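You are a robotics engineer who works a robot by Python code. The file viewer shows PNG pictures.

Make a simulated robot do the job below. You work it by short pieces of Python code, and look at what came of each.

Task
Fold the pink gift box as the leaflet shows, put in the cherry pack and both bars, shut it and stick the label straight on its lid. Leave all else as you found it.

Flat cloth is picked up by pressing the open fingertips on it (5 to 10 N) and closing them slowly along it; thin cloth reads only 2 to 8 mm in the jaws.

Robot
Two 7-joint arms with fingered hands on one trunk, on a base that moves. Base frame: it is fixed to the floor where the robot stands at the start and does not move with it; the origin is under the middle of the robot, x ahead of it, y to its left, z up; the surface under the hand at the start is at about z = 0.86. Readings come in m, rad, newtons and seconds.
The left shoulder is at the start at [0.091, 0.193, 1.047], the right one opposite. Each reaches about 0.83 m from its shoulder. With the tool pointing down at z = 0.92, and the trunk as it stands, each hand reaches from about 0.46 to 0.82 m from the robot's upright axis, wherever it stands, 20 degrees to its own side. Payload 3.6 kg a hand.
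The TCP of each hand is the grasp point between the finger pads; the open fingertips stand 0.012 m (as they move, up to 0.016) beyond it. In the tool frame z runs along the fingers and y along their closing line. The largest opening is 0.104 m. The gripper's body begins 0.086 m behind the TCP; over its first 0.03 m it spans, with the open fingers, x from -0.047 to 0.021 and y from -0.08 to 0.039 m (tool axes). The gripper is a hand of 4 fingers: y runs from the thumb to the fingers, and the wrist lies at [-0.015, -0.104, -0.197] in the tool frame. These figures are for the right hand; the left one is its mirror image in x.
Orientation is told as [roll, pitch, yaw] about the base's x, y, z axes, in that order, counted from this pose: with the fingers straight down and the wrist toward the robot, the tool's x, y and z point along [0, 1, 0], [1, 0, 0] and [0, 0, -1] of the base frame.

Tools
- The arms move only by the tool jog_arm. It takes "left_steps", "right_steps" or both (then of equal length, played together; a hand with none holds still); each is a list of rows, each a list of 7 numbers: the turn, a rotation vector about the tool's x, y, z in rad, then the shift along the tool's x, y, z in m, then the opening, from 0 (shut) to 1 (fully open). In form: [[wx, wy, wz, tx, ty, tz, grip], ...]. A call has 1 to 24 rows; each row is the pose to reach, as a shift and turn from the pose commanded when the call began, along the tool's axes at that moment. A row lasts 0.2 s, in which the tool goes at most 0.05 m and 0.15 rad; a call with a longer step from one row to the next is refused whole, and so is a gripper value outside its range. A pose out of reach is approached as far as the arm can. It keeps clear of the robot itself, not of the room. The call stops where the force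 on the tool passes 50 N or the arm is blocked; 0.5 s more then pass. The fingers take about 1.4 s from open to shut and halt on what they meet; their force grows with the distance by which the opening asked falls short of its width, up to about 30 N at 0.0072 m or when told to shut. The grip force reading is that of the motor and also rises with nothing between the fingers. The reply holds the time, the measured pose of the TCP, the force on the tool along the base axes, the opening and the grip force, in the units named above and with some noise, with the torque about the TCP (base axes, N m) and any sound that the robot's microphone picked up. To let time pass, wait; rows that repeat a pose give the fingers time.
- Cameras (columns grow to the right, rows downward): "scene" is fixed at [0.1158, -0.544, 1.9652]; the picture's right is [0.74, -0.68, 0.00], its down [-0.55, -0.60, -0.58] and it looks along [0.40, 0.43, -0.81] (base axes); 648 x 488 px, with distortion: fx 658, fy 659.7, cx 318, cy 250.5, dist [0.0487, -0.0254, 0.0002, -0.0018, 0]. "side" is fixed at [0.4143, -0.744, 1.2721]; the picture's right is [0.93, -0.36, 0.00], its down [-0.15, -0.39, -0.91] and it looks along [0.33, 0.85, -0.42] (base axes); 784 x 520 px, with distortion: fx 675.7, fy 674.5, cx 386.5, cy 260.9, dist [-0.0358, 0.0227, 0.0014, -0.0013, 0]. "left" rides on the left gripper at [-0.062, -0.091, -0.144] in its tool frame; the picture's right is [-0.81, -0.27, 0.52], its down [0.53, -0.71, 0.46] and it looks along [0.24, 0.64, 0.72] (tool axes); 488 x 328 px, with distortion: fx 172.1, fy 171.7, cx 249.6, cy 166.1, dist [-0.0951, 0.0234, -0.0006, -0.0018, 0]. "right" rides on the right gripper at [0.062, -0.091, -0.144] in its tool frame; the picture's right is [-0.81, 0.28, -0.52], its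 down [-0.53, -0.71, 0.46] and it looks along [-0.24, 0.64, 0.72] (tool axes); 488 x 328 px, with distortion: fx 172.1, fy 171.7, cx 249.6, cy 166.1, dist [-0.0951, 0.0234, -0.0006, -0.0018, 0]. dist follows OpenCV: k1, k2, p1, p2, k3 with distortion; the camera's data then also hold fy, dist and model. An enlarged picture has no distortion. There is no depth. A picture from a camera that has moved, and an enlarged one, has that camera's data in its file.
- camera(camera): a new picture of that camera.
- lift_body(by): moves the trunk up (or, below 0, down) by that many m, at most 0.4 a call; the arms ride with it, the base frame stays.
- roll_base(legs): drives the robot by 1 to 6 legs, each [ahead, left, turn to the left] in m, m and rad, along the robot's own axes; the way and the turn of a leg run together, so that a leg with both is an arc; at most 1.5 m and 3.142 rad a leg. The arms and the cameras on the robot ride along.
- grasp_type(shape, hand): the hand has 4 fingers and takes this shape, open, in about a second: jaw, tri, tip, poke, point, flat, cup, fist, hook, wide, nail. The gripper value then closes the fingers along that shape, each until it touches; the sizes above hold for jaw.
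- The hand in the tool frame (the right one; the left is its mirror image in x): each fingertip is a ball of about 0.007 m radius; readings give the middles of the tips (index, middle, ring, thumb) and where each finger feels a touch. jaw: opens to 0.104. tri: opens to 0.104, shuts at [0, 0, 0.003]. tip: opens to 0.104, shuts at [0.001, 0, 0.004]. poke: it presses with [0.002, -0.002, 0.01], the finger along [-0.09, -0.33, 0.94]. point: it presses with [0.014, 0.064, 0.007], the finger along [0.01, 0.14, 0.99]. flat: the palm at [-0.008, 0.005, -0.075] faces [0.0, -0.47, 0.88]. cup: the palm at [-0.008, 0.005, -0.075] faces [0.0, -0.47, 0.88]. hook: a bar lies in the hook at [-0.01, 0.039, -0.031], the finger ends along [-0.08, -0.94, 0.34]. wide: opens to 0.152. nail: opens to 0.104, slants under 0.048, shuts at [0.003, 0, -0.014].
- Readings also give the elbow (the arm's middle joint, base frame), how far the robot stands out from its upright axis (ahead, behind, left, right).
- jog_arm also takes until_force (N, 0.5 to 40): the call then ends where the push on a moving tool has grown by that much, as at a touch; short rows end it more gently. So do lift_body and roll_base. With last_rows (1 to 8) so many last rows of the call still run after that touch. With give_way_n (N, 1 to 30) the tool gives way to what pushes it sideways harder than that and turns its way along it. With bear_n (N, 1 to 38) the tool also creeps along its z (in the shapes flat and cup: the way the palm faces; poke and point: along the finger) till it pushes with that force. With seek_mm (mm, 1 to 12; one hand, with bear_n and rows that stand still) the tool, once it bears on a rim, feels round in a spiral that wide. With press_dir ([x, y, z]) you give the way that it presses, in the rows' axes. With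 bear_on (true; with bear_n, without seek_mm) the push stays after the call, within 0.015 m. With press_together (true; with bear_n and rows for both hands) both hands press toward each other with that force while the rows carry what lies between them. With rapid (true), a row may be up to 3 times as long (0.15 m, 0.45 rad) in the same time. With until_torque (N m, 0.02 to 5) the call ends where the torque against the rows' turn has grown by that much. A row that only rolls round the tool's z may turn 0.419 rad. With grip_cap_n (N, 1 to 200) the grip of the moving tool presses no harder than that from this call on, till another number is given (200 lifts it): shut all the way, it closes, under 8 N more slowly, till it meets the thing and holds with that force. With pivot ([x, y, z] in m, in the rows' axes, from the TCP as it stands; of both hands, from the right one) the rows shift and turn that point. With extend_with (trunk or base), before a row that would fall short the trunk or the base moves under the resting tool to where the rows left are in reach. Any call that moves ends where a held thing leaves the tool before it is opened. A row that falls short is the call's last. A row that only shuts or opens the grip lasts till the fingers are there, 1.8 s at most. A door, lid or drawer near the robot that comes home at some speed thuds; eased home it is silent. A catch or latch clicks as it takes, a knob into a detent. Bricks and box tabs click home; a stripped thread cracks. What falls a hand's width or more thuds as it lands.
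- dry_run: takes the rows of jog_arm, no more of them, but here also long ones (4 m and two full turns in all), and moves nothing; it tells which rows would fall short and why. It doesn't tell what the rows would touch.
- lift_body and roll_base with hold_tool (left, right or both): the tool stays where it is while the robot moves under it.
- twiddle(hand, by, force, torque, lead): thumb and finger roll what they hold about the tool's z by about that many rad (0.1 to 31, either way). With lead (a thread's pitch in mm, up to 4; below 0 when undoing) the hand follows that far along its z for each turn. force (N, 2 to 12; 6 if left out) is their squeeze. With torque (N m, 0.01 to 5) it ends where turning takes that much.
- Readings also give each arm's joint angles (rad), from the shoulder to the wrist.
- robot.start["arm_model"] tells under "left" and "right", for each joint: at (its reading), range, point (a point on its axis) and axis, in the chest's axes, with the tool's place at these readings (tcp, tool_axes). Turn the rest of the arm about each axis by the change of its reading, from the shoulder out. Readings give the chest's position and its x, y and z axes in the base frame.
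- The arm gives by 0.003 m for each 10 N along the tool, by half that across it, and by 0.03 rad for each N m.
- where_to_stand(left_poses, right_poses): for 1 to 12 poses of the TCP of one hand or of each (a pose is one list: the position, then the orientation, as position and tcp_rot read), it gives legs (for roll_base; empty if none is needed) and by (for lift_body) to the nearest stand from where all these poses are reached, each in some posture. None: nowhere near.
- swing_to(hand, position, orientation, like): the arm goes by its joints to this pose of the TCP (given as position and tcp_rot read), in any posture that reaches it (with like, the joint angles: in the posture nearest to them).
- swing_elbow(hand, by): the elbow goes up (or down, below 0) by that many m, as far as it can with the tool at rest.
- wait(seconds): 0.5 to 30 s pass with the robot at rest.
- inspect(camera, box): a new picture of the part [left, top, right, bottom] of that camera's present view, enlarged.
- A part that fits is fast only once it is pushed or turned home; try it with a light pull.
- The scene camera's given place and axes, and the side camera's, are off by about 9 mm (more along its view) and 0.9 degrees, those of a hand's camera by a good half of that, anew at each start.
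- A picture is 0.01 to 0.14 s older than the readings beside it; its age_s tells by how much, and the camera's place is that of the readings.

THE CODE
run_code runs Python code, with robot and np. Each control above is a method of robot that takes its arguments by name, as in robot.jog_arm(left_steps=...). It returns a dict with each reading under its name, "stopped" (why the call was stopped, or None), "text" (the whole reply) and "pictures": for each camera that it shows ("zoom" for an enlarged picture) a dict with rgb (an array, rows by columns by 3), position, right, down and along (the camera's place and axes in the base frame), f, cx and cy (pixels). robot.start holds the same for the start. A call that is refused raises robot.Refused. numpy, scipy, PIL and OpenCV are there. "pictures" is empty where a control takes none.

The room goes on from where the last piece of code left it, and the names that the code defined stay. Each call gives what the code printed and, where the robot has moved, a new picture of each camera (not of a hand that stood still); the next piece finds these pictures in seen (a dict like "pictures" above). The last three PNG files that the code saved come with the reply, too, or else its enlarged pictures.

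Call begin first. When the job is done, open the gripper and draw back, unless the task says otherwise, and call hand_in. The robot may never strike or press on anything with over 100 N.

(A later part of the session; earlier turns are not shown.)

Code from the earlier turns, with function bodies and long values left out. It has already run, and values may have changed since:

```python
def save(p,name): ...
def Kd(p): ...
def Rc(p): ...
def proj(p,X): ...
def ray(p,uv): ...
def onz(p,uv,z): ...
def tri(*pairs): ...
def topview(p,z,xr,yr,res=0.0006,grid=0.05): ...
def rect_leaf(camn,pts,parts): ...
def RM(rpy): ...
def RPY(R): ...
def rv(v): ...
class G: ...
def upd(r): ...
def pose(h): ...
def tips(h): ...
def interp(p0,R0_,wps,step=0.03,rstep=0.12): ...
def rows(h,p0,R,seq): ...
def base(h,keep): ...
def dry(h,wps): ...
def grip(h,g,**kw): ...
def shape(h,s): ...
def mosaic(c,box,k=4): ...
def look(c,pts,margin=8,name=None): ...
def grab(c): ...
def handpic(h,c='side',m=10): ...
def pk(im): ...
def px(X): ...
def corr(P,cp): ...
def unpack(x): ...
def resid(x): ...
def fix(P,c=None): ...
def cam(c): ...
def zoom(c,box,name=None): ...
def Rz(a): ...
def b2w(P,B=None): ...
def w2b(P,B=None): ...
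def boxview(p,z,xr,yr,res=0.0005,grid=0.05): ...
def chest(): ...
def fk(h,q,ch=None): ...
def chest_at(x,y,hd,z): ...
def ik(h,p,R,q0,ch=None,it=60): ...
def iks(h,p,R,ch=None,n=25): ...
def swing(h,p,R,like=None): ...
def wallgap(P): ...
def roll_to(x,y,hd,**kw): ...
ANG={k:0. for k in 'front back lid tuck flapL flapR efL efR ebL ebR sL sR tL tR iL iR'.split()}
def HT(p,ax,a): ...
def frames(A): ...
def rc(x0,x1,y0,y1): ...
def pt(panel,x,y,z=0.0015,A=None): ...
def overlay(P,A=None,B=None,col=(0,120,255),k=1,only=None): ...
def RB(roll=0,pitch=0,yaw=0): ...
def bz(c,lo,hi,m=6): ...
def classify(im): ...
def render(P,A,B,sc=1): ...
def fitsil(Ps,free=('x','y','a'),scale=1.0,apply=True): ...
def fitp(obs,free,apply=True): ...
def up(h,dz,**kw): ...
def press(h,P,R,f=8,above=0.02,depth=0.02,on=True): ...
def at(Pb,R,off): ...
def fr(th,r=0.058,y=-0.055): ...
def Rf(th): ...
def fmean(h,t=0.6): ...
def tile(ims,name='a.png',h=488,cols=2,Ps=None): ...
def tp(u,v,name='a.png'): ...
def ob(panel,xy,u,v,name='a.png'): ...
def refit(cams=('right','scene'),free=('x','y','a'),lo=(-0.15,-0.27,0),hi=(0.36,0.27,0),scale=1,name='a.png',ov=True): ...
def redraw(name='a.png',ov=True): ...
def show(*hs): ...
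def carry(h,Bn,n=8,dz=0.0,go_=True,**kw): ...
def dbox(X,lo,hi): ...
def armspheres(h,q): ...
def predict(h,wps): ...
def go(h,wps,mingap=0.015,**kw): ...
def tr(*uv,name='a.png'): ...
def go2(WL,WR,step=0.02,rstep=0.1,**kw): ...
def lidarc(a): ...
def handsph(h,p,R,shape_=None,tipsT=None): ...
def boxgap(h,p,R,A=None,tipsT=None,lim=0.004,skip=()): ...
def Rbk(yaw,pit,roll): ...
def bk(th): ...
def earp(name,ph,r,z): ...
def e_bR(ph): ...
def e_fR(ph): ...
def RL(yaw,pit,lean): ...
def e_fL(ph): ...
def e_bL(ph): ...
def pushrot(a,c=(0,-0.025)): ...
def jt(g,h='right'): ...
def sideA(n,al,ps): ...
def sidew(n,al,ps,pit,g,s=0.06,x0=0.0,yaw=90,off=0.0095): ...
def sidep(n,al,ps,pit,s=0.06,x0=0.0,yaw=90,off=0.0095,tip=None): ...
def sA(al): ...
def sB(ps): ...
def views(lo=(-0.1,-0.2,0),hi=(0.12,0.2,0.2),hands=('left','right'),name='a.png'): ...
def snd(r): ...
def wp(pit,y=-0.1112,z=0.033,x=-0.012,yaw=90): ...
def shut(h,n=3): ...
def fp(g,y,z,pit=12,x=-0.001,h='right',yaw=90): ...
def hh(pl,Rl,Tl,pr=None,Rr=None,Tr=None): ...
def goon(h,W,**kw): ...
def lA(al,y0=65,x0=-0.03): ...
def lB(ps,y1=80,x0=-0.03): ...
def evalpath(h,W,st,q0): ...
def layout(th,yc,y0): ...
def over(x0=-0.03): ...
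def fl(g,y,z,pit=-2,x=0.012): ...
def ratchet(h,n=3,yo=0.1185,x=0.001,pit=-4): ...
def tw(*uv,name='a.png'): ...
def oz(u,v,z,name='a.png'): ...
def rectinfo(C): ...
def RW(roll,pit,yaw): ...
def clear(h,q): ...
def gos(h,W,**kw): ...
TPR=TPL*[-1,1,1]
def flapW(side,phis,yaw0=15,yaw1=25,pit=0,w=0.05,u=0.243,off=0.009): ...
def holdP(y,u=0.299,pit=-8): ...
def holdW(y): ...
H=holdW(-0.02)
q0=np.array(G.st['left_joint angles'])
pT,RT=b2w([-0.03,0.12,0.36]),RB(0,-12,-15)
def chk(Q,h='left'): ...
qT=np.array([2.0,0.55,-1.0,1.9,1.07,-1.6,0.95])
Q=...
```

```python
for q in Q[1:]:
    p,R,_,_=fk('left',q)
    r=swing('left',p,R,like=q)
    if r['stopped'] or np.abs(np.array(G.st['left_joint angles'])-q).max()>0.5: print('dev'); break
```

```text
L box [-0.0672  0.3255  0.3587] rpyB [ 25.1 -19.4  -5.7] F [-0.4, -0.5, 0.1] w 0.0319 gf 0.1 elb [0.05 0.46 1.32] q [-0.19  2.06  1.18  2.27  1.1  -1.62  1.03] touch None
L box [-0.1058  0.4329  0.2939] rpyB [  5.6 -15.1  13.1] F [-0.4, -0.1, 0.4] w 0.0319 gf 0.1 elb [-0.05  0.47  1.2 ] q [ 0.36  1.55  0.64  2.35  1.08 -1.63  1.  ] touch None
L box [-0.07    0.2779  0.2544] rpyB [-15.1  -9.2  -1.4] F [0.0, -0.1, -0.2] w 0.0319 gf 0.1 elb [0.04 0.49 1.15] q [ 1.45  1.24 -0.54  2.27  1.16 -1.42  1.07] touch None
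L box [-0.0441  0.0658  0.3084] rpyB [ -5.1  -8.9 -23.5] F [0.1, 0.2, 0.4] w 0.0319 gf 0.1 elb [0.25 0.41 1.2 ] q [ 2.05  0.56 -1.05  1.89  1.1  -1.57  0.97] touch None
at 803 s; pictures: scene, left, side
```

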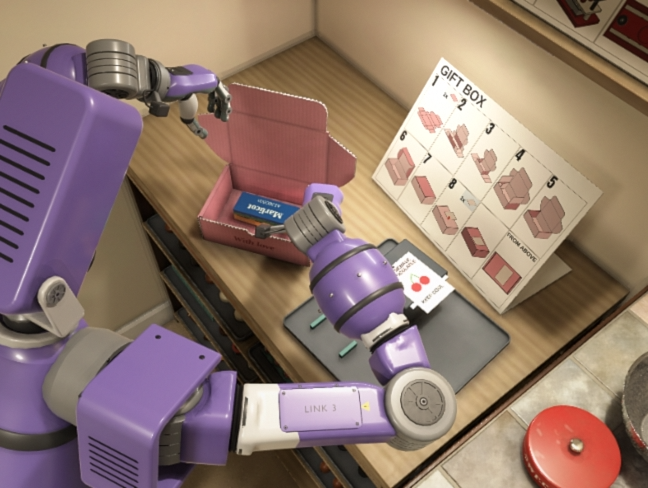

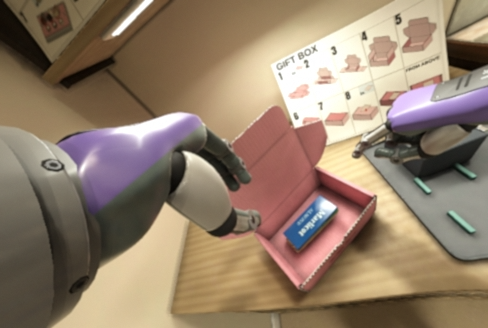

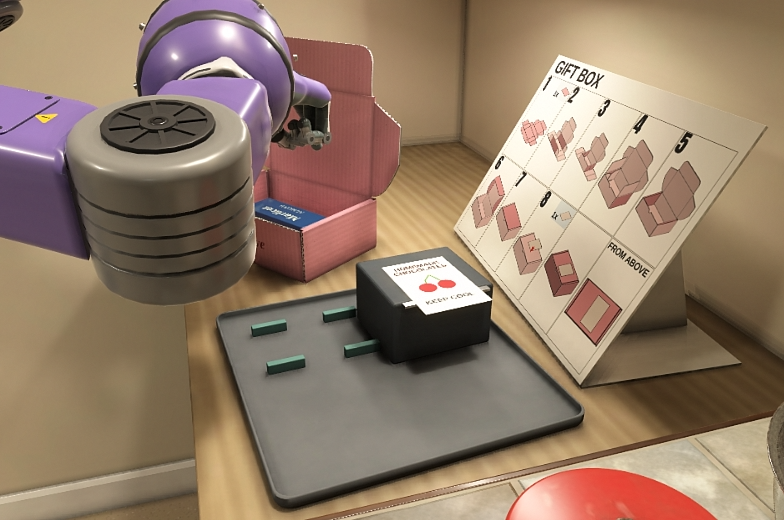

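```python
p,R=holdP(-0.015,u=0.300,pit=-3)
print(w2b(p),boxgap('left',p,R,tipsT=jt(0.03,'left'),lim=0.008))
W=[(b2w([-0.02,0.04,0.325]),RB(0,-8,-10),0.35),(p+b2w([0.003,0,0.095])-b2w([0,0,0]),R,0.35)]
print(predict('left',W+[(p,R)]), hh(*W[-1][:2],jt(.35,'left')), hh(p,R,jt(.35,'left')))
gos('left',W)
gos('left',[(p,R,0.35)],step=0.012,until_force=3)
views((-0.1,-0.2,0.1),(0.14,0.2,0.35))
```

```text
[ 0.0853 -0.015   0.2262] {('lid', 'f0'): 7, ('lid', 'tip0'): 1, ('lid', 'f1'): 6, ('lid', 'tip1'): 1, ('lid', 'tip2'): 4, ('lid', 'tip3'): 1, ('tuck', 'f0'): 3, ('tuck', 'tip0'): 0, ('tuck', 'f1'): -1, ('tuck', 'tip1'): 0, ('tuck', 'f2'): 1, ('tuck', 'tip2'): 0, ('tuck', 'th'): 8, ('tuck', 'tip3'): 0}
{'ok': True, 'near': 'wall', 'gap': 0.187, 'margin': 0.26, 'q': array([ 2.08,  0.05, -1.3 ,  1.02,  0.85, -1.49,  1.05]), 'elb': array([0.34, 0.28, 1.21])} (174, 'tip3', 'f0') (119, 'cam', 'palm')
L box [ 0.0874 -0.0161  0.3261] rpyB [-0.1 -3.6 -0.4] F [-0.8, 0.4, -0.1] w 0.0359 gf 0.1 elb [0.33 0.25 1.27] q [ 2.27 -0.04 -1.27  0.77  0.96 -1.52  0.9 ] touch None
L box [ 0.0848 -0.0147  0.2229] rpyB [ 0.  -3.   0.2] F [0.5, 0.0, 0.0] w 0.0359 gf 0.1 elb [0.34 0.28 1.21] q [ 2.07  0.06 -1.31  1.03  0.85 -1.48  1.07] touch None
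at 810 s; pictures: scene, left, side, a.png
```

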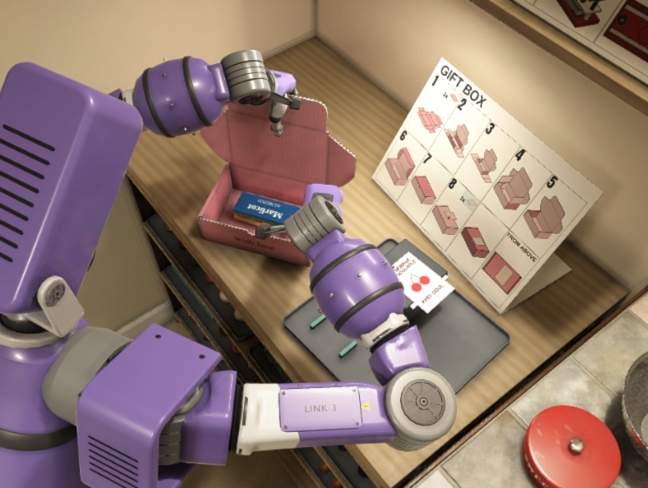

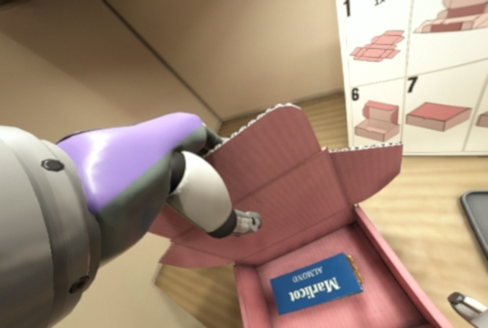

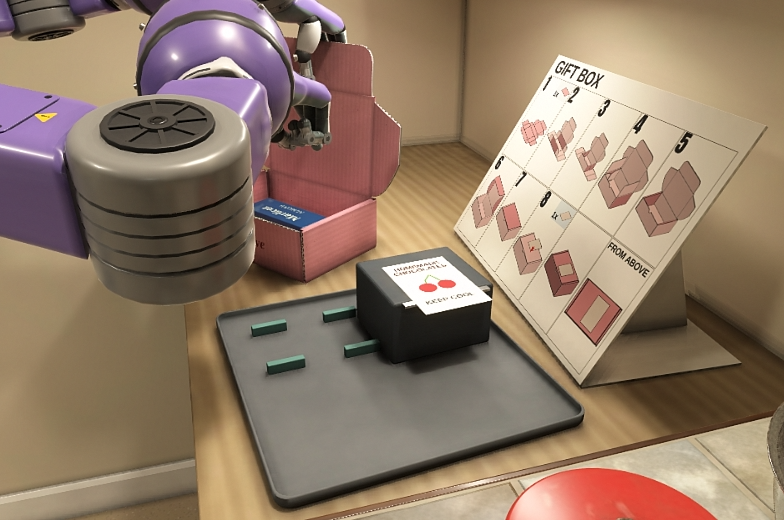

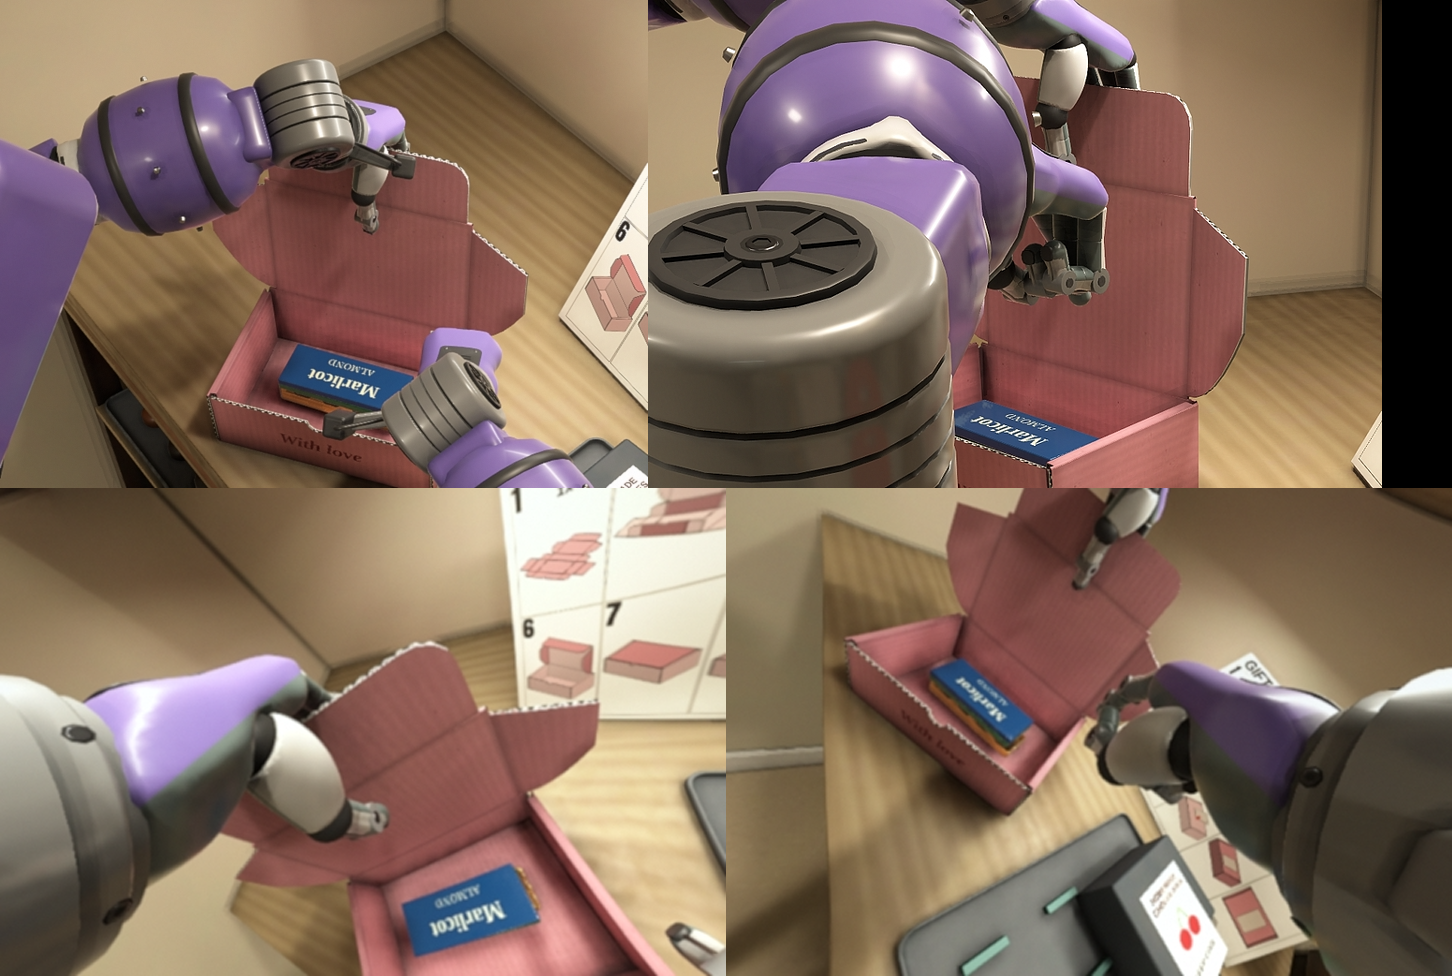

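```python
shut('left'); show('left')
p,R=pose('left'); r=go('left',[(p,R,0)]*6,bear_n=15,bear_on=True)
print(r['text'][-600:])
W0=flapW('R',[-5],20,30,-5)[0]
Wa=[(b2w([-0.06,-0.19,0.235]),RB(0,-5,20)),(W0[0]+[0,0,0.06],W0[1]),W0]
print(predict('right',Wa),[hh(*pose('left'),None,*w,TPR) for w in Wa],[boxgap('right',*w,tipsT=TPR) for w in Wa])
```

```text
shut w 0.0 30.3 [-0.6, 0.4, 0.5] []
L box [ 0.0849 -0.0146  0.2229] rpyB [ 0.1 -3.  -0.1] F [-0.6, 0.4, 0.5] w 0.0 gf 30.3 elb [0.34 0.28 1.21] q [ 2.07  0.06 -1.31  1.03  0.85 -1.48  1.06] touch [[-0.0045, -0.0014, 0.0031], [0.0064, -0.0012, 0.0034], [0.0273, -0.0014, 0.0003], [-0.0005, -0.0042, 0.0032]]
L box [ 0.0839 -0.0147  0.22  ] rpyB [-0.1 -3.1 -0.5] F [0.6, 0.0, 13.9] w 0.0 gf 30.0 elb [0.33 0.28 1.2 ] q [ 2.06  0.06 -1.31  1.03  0.84 -1.47  1.06] touch [[-0.006, -0.0006, 0.0029], [0.0108, -0.0011, 0.0034], [0.0274, -0.0019, -0.0012], [-0.0002, -0.0037, 0.0015]]
_force: 0.1
right_shape: point
right_fingertips: [[0.0139, 0.0628, -0.0005], [-0.0099, -0.0065, -0.0587], [-0.0253, -0.009, -0.0635], [0.0178, 0.0314, -0.0265]]
right_joint angles: [1.67, 1.121, -1.077, 2.19, 1.004, -1.173, 0.749]
right_elbow: [0.4333, -0.3753, 1.1455]
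left joints allow a turn about the tool's z of: [1.396, -0.524]
trunk travel left (down, up): [-0.422, 0.114]
robot x, y, heading: [0.0535, -0.0352, 0.386]
stands out: [0.721, 0.26, 0.26, 0.534]
chest position: [0.0977, -0.0131, 1.1967]
chest axes: [[0.8301, 0.3367, -0.4445], [-0.3759, 0.9266, -0.0001], [0.4119, 0.1672, 0.8958]]
{'ok': True, 'near': 'pot', 'gap': 0.132, 'margin': 0.41, 'q': array([ 1.8 ,  0.75, -1.1 ,  1.34,  1.32, -1.1 ,  0.01]), 'elb': array([ 0.48, -0.27,  1.14])} [(88, 'cam', 'palm'), (68, 'cam', 'cam'), (84, 'cam', 'cam')] [{}, {}, {('flapR', 'tip3'): -4}]
at 814 s; pictures: scene, left, side
```

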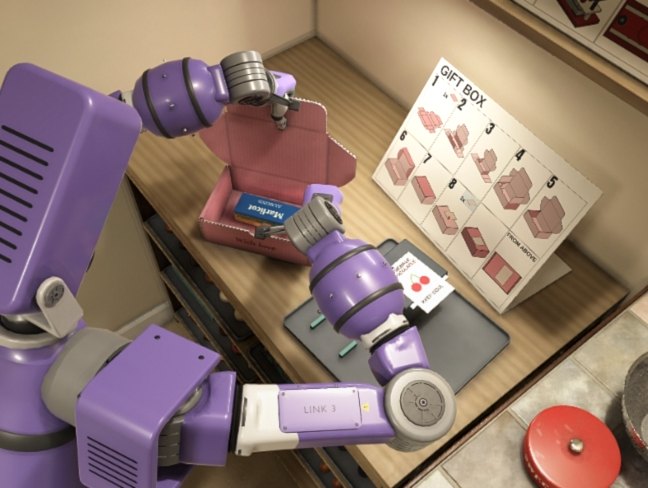

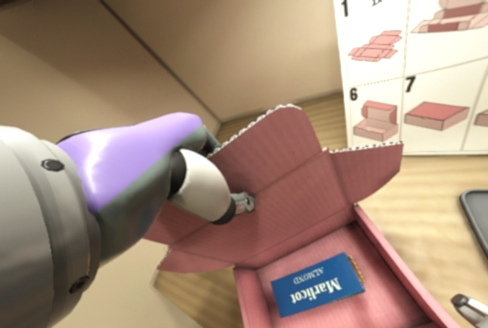

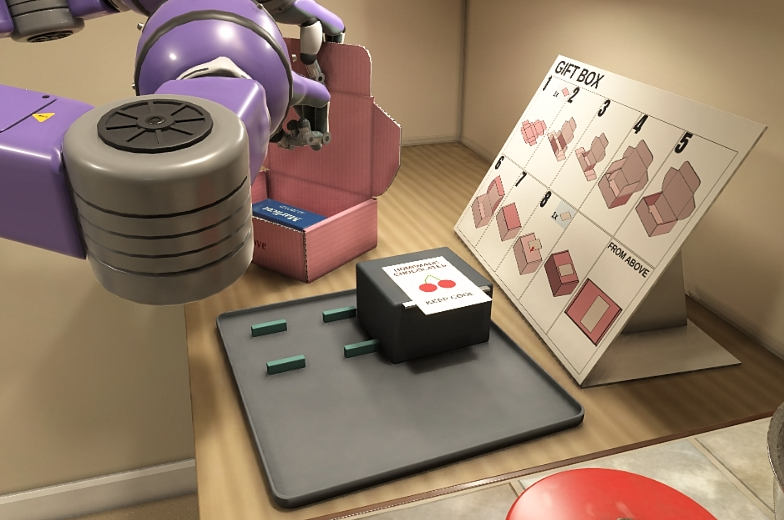

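```python
W0=flapW('R',[2],20,30,-5,u=0.252)[0]
print(boxgap('right',*W0,tipsT=TPR))
gos('right',[(b2w([-0.06,-0.19,0.235]),RB(0,-5,20)),(W0[0]+[0,0,0.055],W0[1])])
gos('right',[W0],step=0.01,until_force=2.5)
def sweep(side,phis,**kw):
    h='left' if side=='L' else 'right'; o='right' if side=='L' else 'left'
    W=flapW(side,phis,20,30,-5,**kw); r=go(h,W,step=0.005,quiet=True); show(); 
    print('F box',np.round(Rz(-G.B[2])@G.st[h+'_contact_force'],1),np.round(Rz(-G.B[2])@G.st[o+'_contact_force'],1),snd(r)); return r
sweep('R',[10,20,30,40,50],u=0.246)
ANG['flapR']=50
views((-0.1,-0.2,0.0),(0.14,0.2,0.3)); redraw()
```

```text
{}
R box [ 0.0369 -0.1882  0.229 ] rpyB [ 0.2 -4.8 20.1] F [-0.6, 0.3, 0.4] w 0.0961 gf 0.0 elb [ 0.48 -0.27  1.17] q [ 1.9   0.74 -1.04  1.32  1.35 -1.23  0.01] touch None
R box [ 0.0394 -0.1889  0.1694] rpyB [ 0.1 -5.2 20.1] F [-0.2, 0.6, -0.3] w 0.0961 gf 0.0 elb [ 0.48 -0.28  1.14] q [ 1.79  0.76 -1.08  1.35  1.32 -1.11  0.  ] touch None
L box [ 0.0834 -0.0147  0.2197] rpyB [-0.1 -3.1 -0.5] F [-1.2, -0.1, 15.3] w 0.0 gf 30.1 elb [0.33 0.28 1.2 ] q [ 2.06  0.06 -1.31  1.03  0.84 -1.47  1.06] touch [[-0.0054, -0.0006, 0.0035], [0.0095, -0.0012, 0.0024], [0.0288, -0.0007, -0.0009], [0.0005, -0.0048, 0.0026]]
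R box [-0.0015 -0.1826  0.1697] rpyB [-0.3 -5.1 23.9] F [3.4, 1.1, -0.3] w 0.0961 gf 0.1 elb [ 0.47 -0.31  1.14] q [ 1.74  0.88 -1.06  1.55  1.35 -1.12  0.03] touch [[0.0191, 0.057, -0.0199], None, None, None]
F box [ 3.5 -0.8 -0.3] [-1.1  0.5 15.3] []
at 822 s; pictures: scene, right, side, a.png
```

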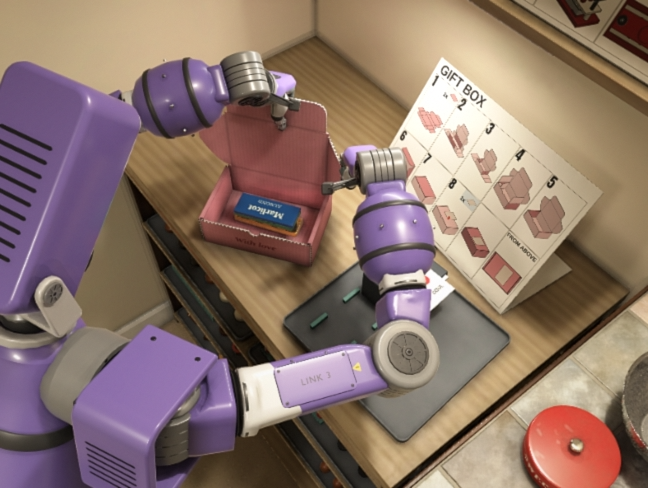

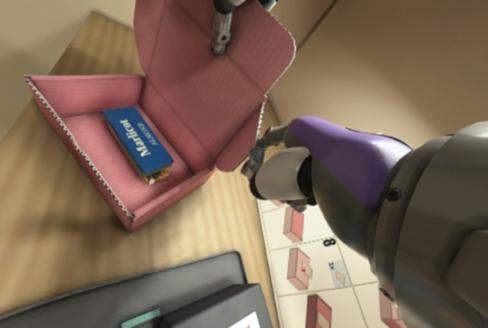

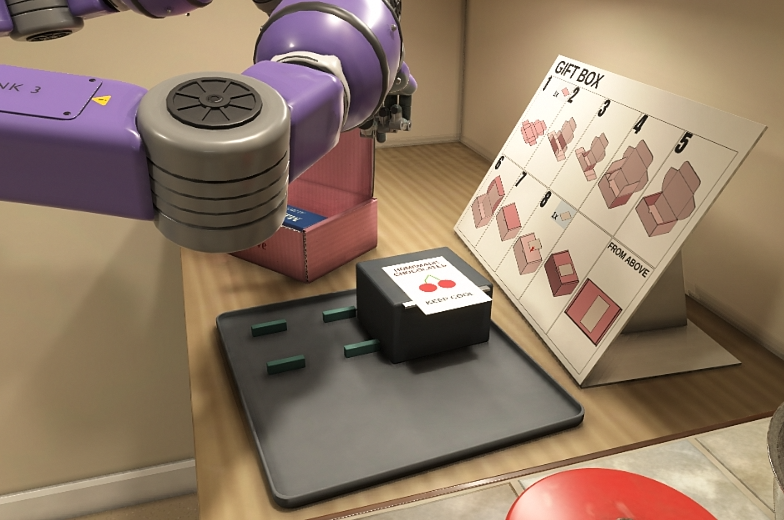

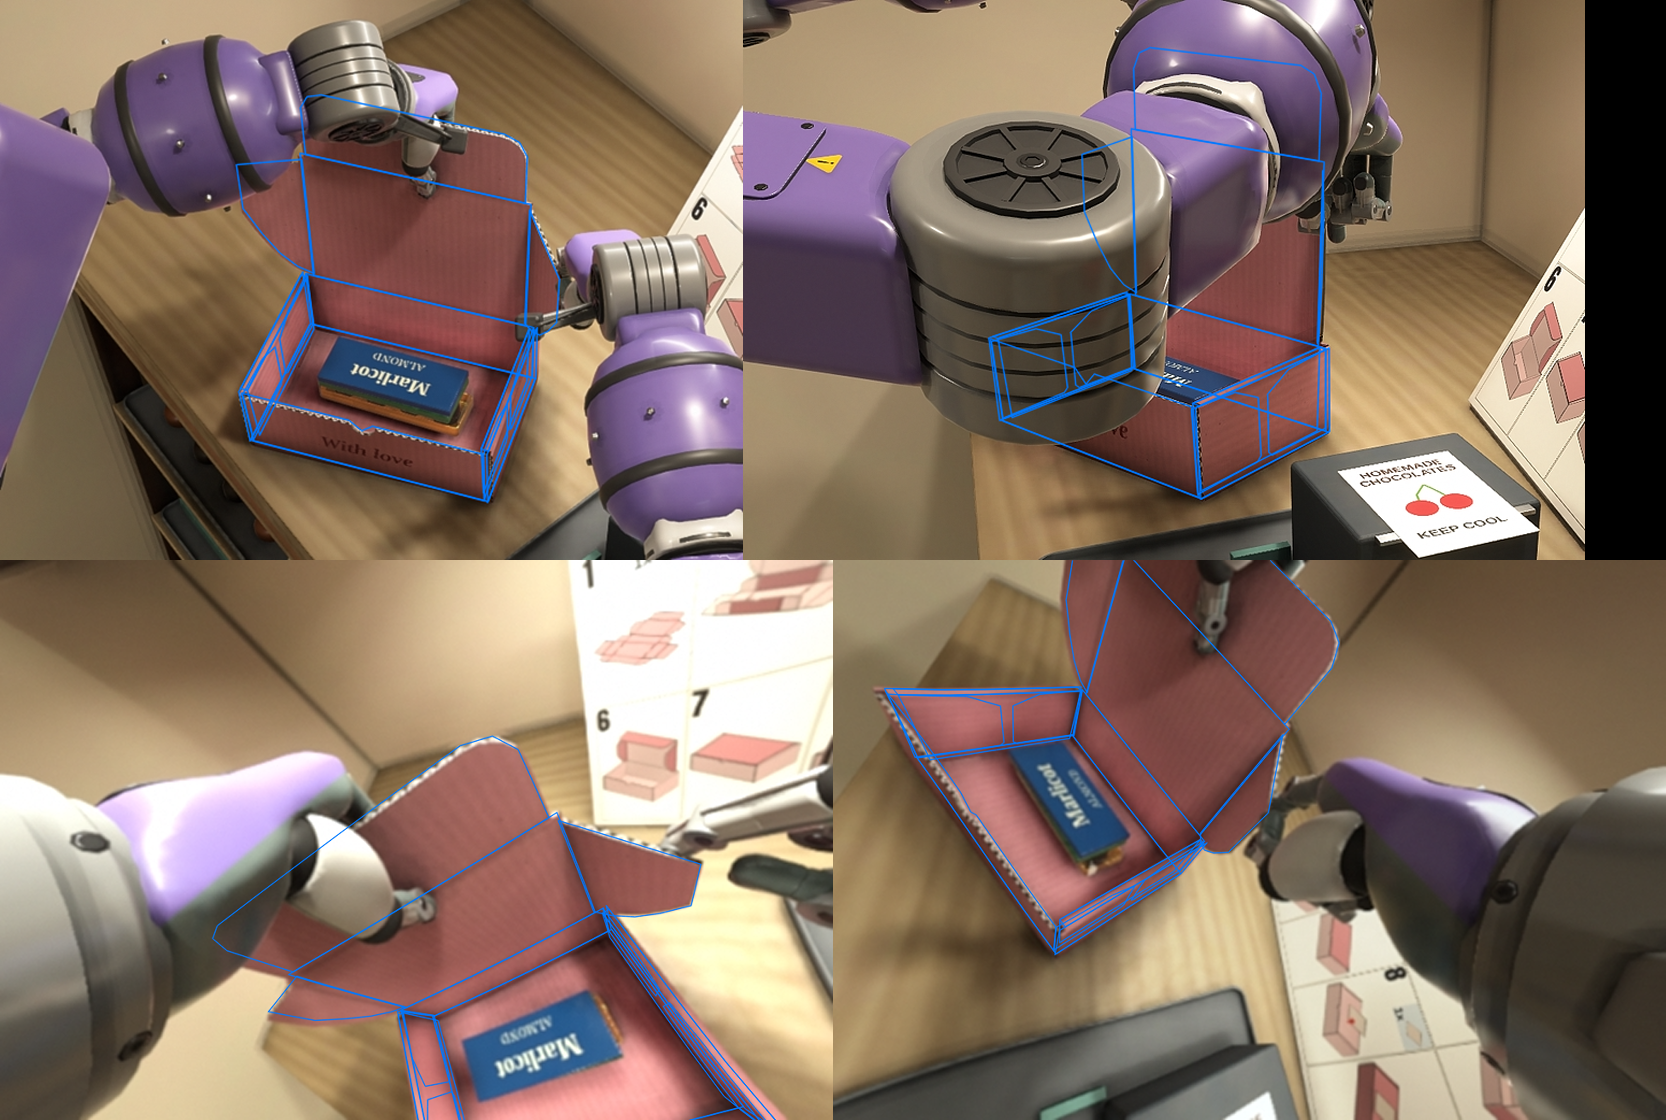

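```python
sweep('R',[60,70,80,90],u=0.246,w=0.052)
sweep('R',[100,110,122],u=0.246,w=0.052)
ANG['flapR']=122
views((-0.1,-0.2,0.0),(0.14,0.2,0.3)); redraw()
```

```text
L box [ 0.0838 -0.0145  0.2196] rpyB [-0.1 -3.1 -0.5] F [-0.4, 2.3, 15.1] w 0.0 gf 29.8 elb [0.33 0.28 1.2 ] q [ 2.05  0.06 -1.31  1.03  0.84 -1.47  1.06] touch [[-0.0057, -0.0016, 0.0025], [0.0102, -0.0008, 0.0026], [0.0265, -0.0009, -0.0005], [-0.0001, -0.004, 0.0016]]
R box [-0.0193 -0.1552  0.168 ] rpyB [-0.2 -4.9 27.4] F [1.1, -1.9, 0.3] w 0.0961 gf 0.1 elb [ 0.47 -0.31  1.14] q [ 1.72  0.88 -1.05  1.65  1.35 -1.13  0.06] touch [[0.0185, 0.0679, -0.0032], None, None, None]
F box [-0.  -2.2  0.3] [ 0.8  2.2 15.1] []
L box [ 0.085  -0.0151  0.22  ] rpyB [-0.1 -3.1 -0.5] F [0.7, 2.1, 15.2] w 0.0 gf 30.6 elb [0.34 0.28 1.21] q [ 2.06  0.06 -1.31  1.03  0.84 -1.47  1.06] touch [[-0.007, -0.0009, 0.0036], [0.0115, -0.0004, 0.0033], [0.0276, -0.0004, -0.0005], [0.0, -0.0045, 0.002]]
R box [-0.0136 -0.1272  0.1713] rpyB [ 0.1 -5.  29.5] F [0.3, -1.1, 1.0] w 0.0961 gf 0.1 elb [ 0.48 -0.3   1.14] q [ 1.76  0.84 -1.09  1.64  1.35 -1.13  0.08] touch [[0.0188, 0.0683, -0.0032], None, None, None]
F box [-0.3 -1.1  1. ] [ 1.7  1.4 15.2] []
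at 826 s; pictures: scene, right, side, a.png
```

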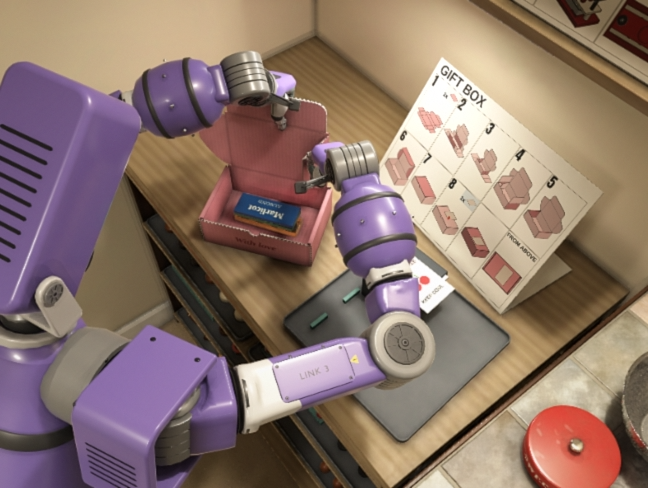

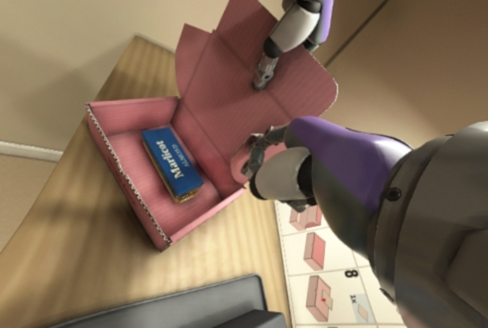

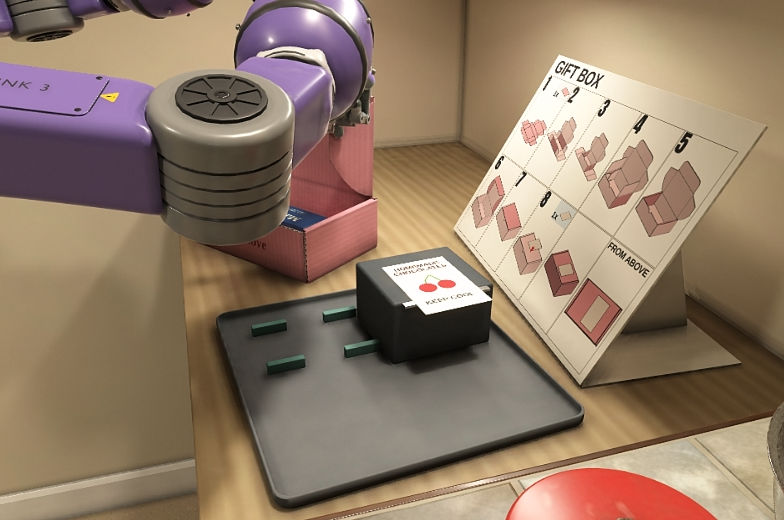

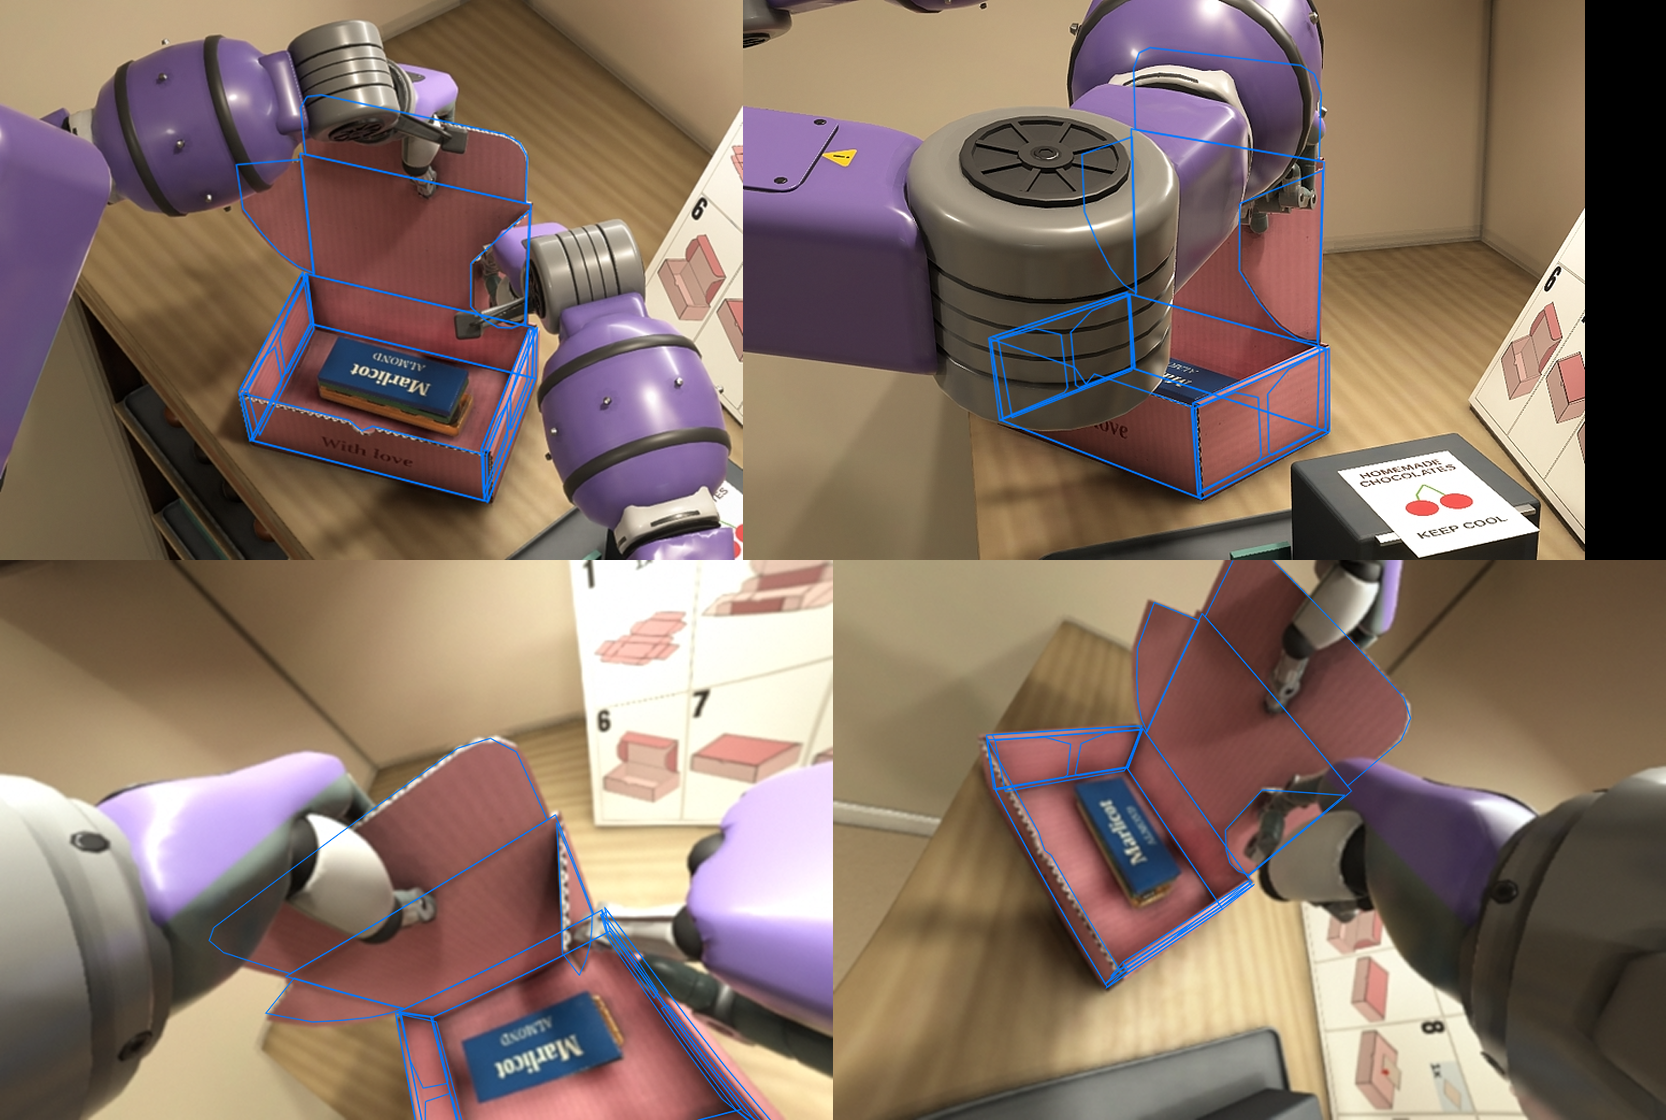

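```python
sweep('R',[105,90,75,60],u=0.246,w=0.052)
ANG['flapR']=86
views((-0.03,-0.16,0.05),(0.1,-0.05,0.24)); redraw()
```

```text
L box [ 0.0848 -0.0153  0.22  ] rpyB [-0.2 -3.1 -0.5] F [-0.3, 0.3, 14.4] w 0.0 gf 30.1 elb [0.34 0.28 1.21] q [ 2.06  0.06 -1.31  1.03  0.84 -1.47  1.06] touch [[-0.0052, -0.0002, 0.0028], [0.0115, -0.0011, 0.0024], [0.0276, -0.0007, -0.001], [-0.0001, -0.0049, 0.0014]]
R box [-0.0101 -0.1772  0.1686] rpyB [ 0.2 -5.2 25. ] F [0.1, -0.1, 0.6] w 0.0001 gf 0.0 elb [ 0.47 -0.32  1.14] q [ 1.73  0.9  -1.06  1.58  1.37 -1.11  0.03] touch None
F box [ 0.  -0.1  0.6] [-0.1  0.4 14.4] []
at 829 s; pictures: scene, right, side, a.png
```

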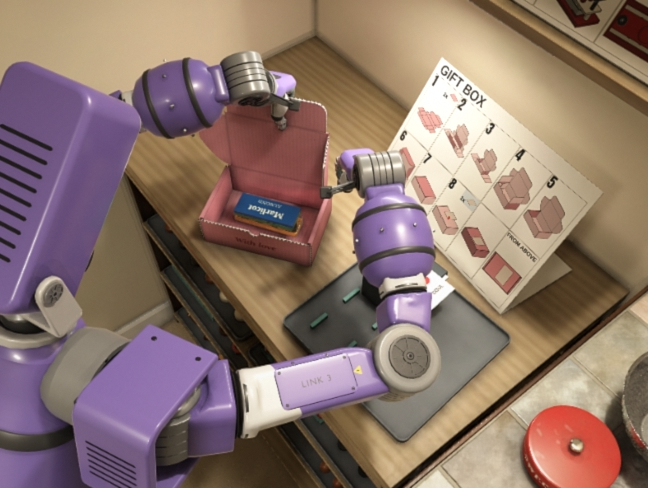

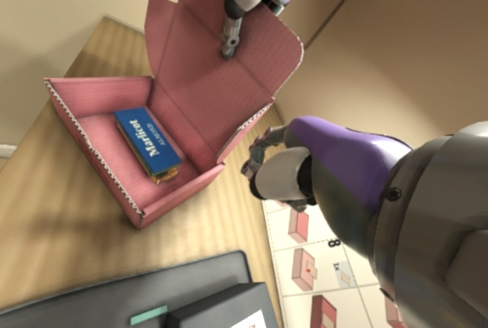

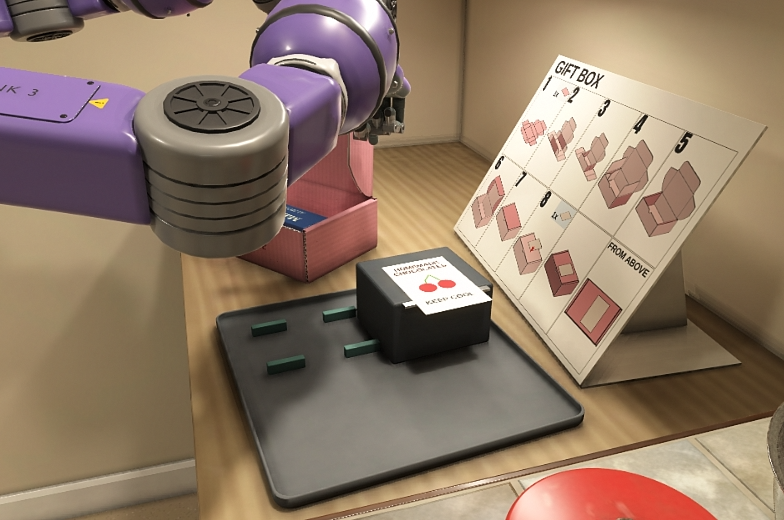

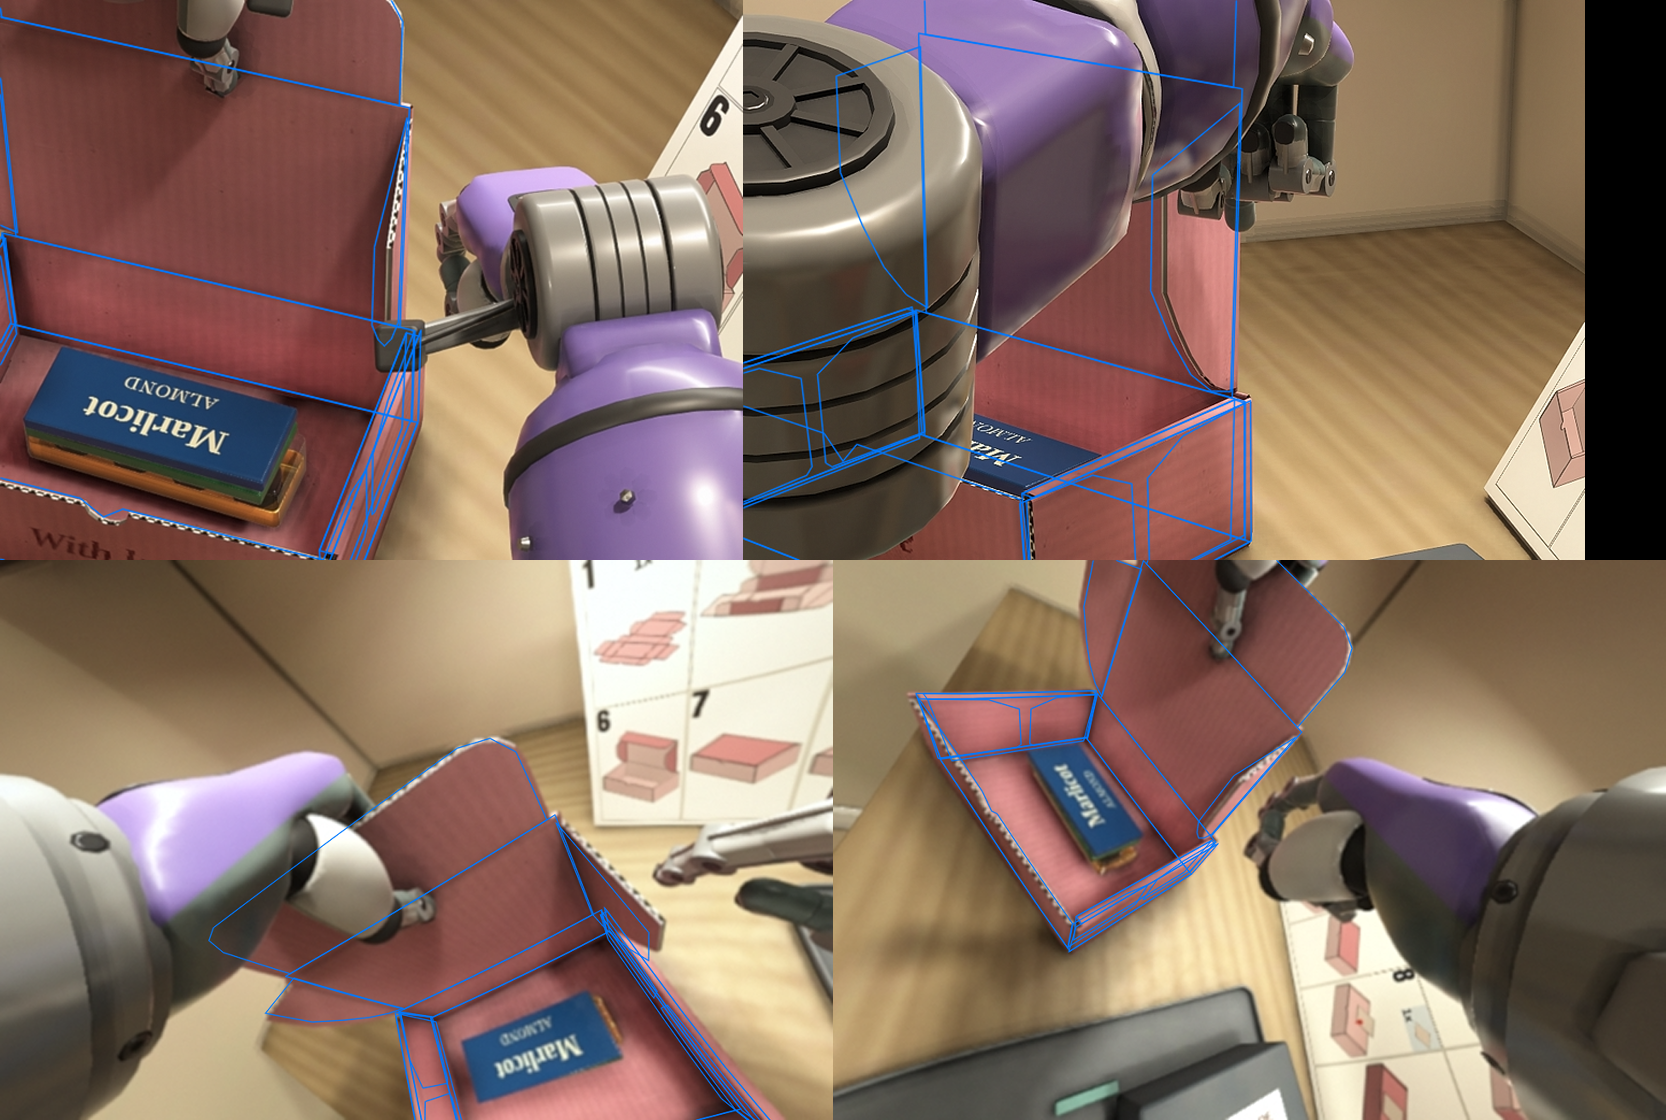

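```python
fitp([ob('flapR',(0.212,-0.169),1165,292),ob('flapR',(0.263,-0.169),392,247)],['flapR'])
W=flapW('R',[134],20,30,-5,u=0.246,w=0.052); print(hh(*pose('left'),None,*W[0],TPR),boxgap('right',*W[0],A={'flapR':134},tipsT=TPR))
sweep('R',[75,90,105,120,134],u=0.246,w=0.052)
a=bz('side',(-0.03,-0.16,0.05),(0.1,-0.05,0.24)); b=bz('scene',(-0.03,-0.16,0.05),(0.1,-0.05,0.24))
sweep('R',[120,105,90,70],u=0.246,w=0.052)
c=bz('side',(-0.03,-0.16,0.05),(0.1,-0.05,0.24)); d=bz('scene',(-0.03,-0.16,0.05),(0.1,-0.05,0.24))
G.Ps=[b,a,d,c]; tile([overlay(b,{'flapR':134}),overlay(a,{'flapR':134}),overlay(d,{'flapR':90}),overlay(c,{'flapR':90})],h=560,Ps=G.Ps)
```

```text
fit B [0.6131 0.1694] 30.8 {'flapR': np.float64(79.1)} res [ 0.5  1.  -0.8  1.6]
(62, 'th', 'f0') {('flapR', 'f0'): 2, ('flapR', 'tip0'): 1}
L box [ 0.085  -0.0152  0.2199] rpyB [-0.1 -3.2 -0.3] F [1.9, 0.8, 14.6] w 0.0 gf 30.2 elb [0.34 0.28 1.21] q [ 2.06  0.06 -1.31  1.03  0.84 -1.47  1.06] touch [[-0.0055, -0.0005, 0.0032], [0.0111, -0.001, 0.0033], [0.027, -0.0015, -0.0004], [0.0003, -0.0034, 0.0013]]
R box [-0.0099 -0.1198  0.1687] rpyB [-0.1 -5.2 29.7] F [0.3, -1.9, -0.8] w 0.0001 gf 0.0 elb [ 0.48 -0.29  1.14] q [ 1.76  0.81 -1.1   1.63  1.33 -1.12  0.09] touch [[0.0192, 0.0676, 0.0057], None, None, None]
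F box [-0.7 -1.8 -0.8] [ 2.  -0.3 14.6] []
L box [ 0.0849 -0.0152  0.2199] rpyB [-0.1 -3.2 -0.3] F [0.7, 1.9, 15.5] w 0.0 gf 30.6 elb [0.34 0.28 1.21] q [ 2.06  0.06 -1.31  1.03  0.84 -1.47  1.06] touch [[-0.0049, -0.0005, 0.0022], [0.0112, -0.0009, 0.003], [0.0274, -0.0011, -0.0013], [-0.0001, -0.0041, 0.002]]
R box [-0.012  -0.1681  0.1687] rpyB [ 0.  -4.8 26. ] F [-0.5, 0.1, 0.3] w 0.0962 gf 0.1 elb [ 0.47 -0.32  1.14] q [ 1.74  0.89 -1.06  1.6   1.37 -1.12  0.04] touch None
F box [-0.4  0.3  0.3] [ 1.6  1.3 15.5] []
at 835 s; pictures: scene, right, side, a.png
```

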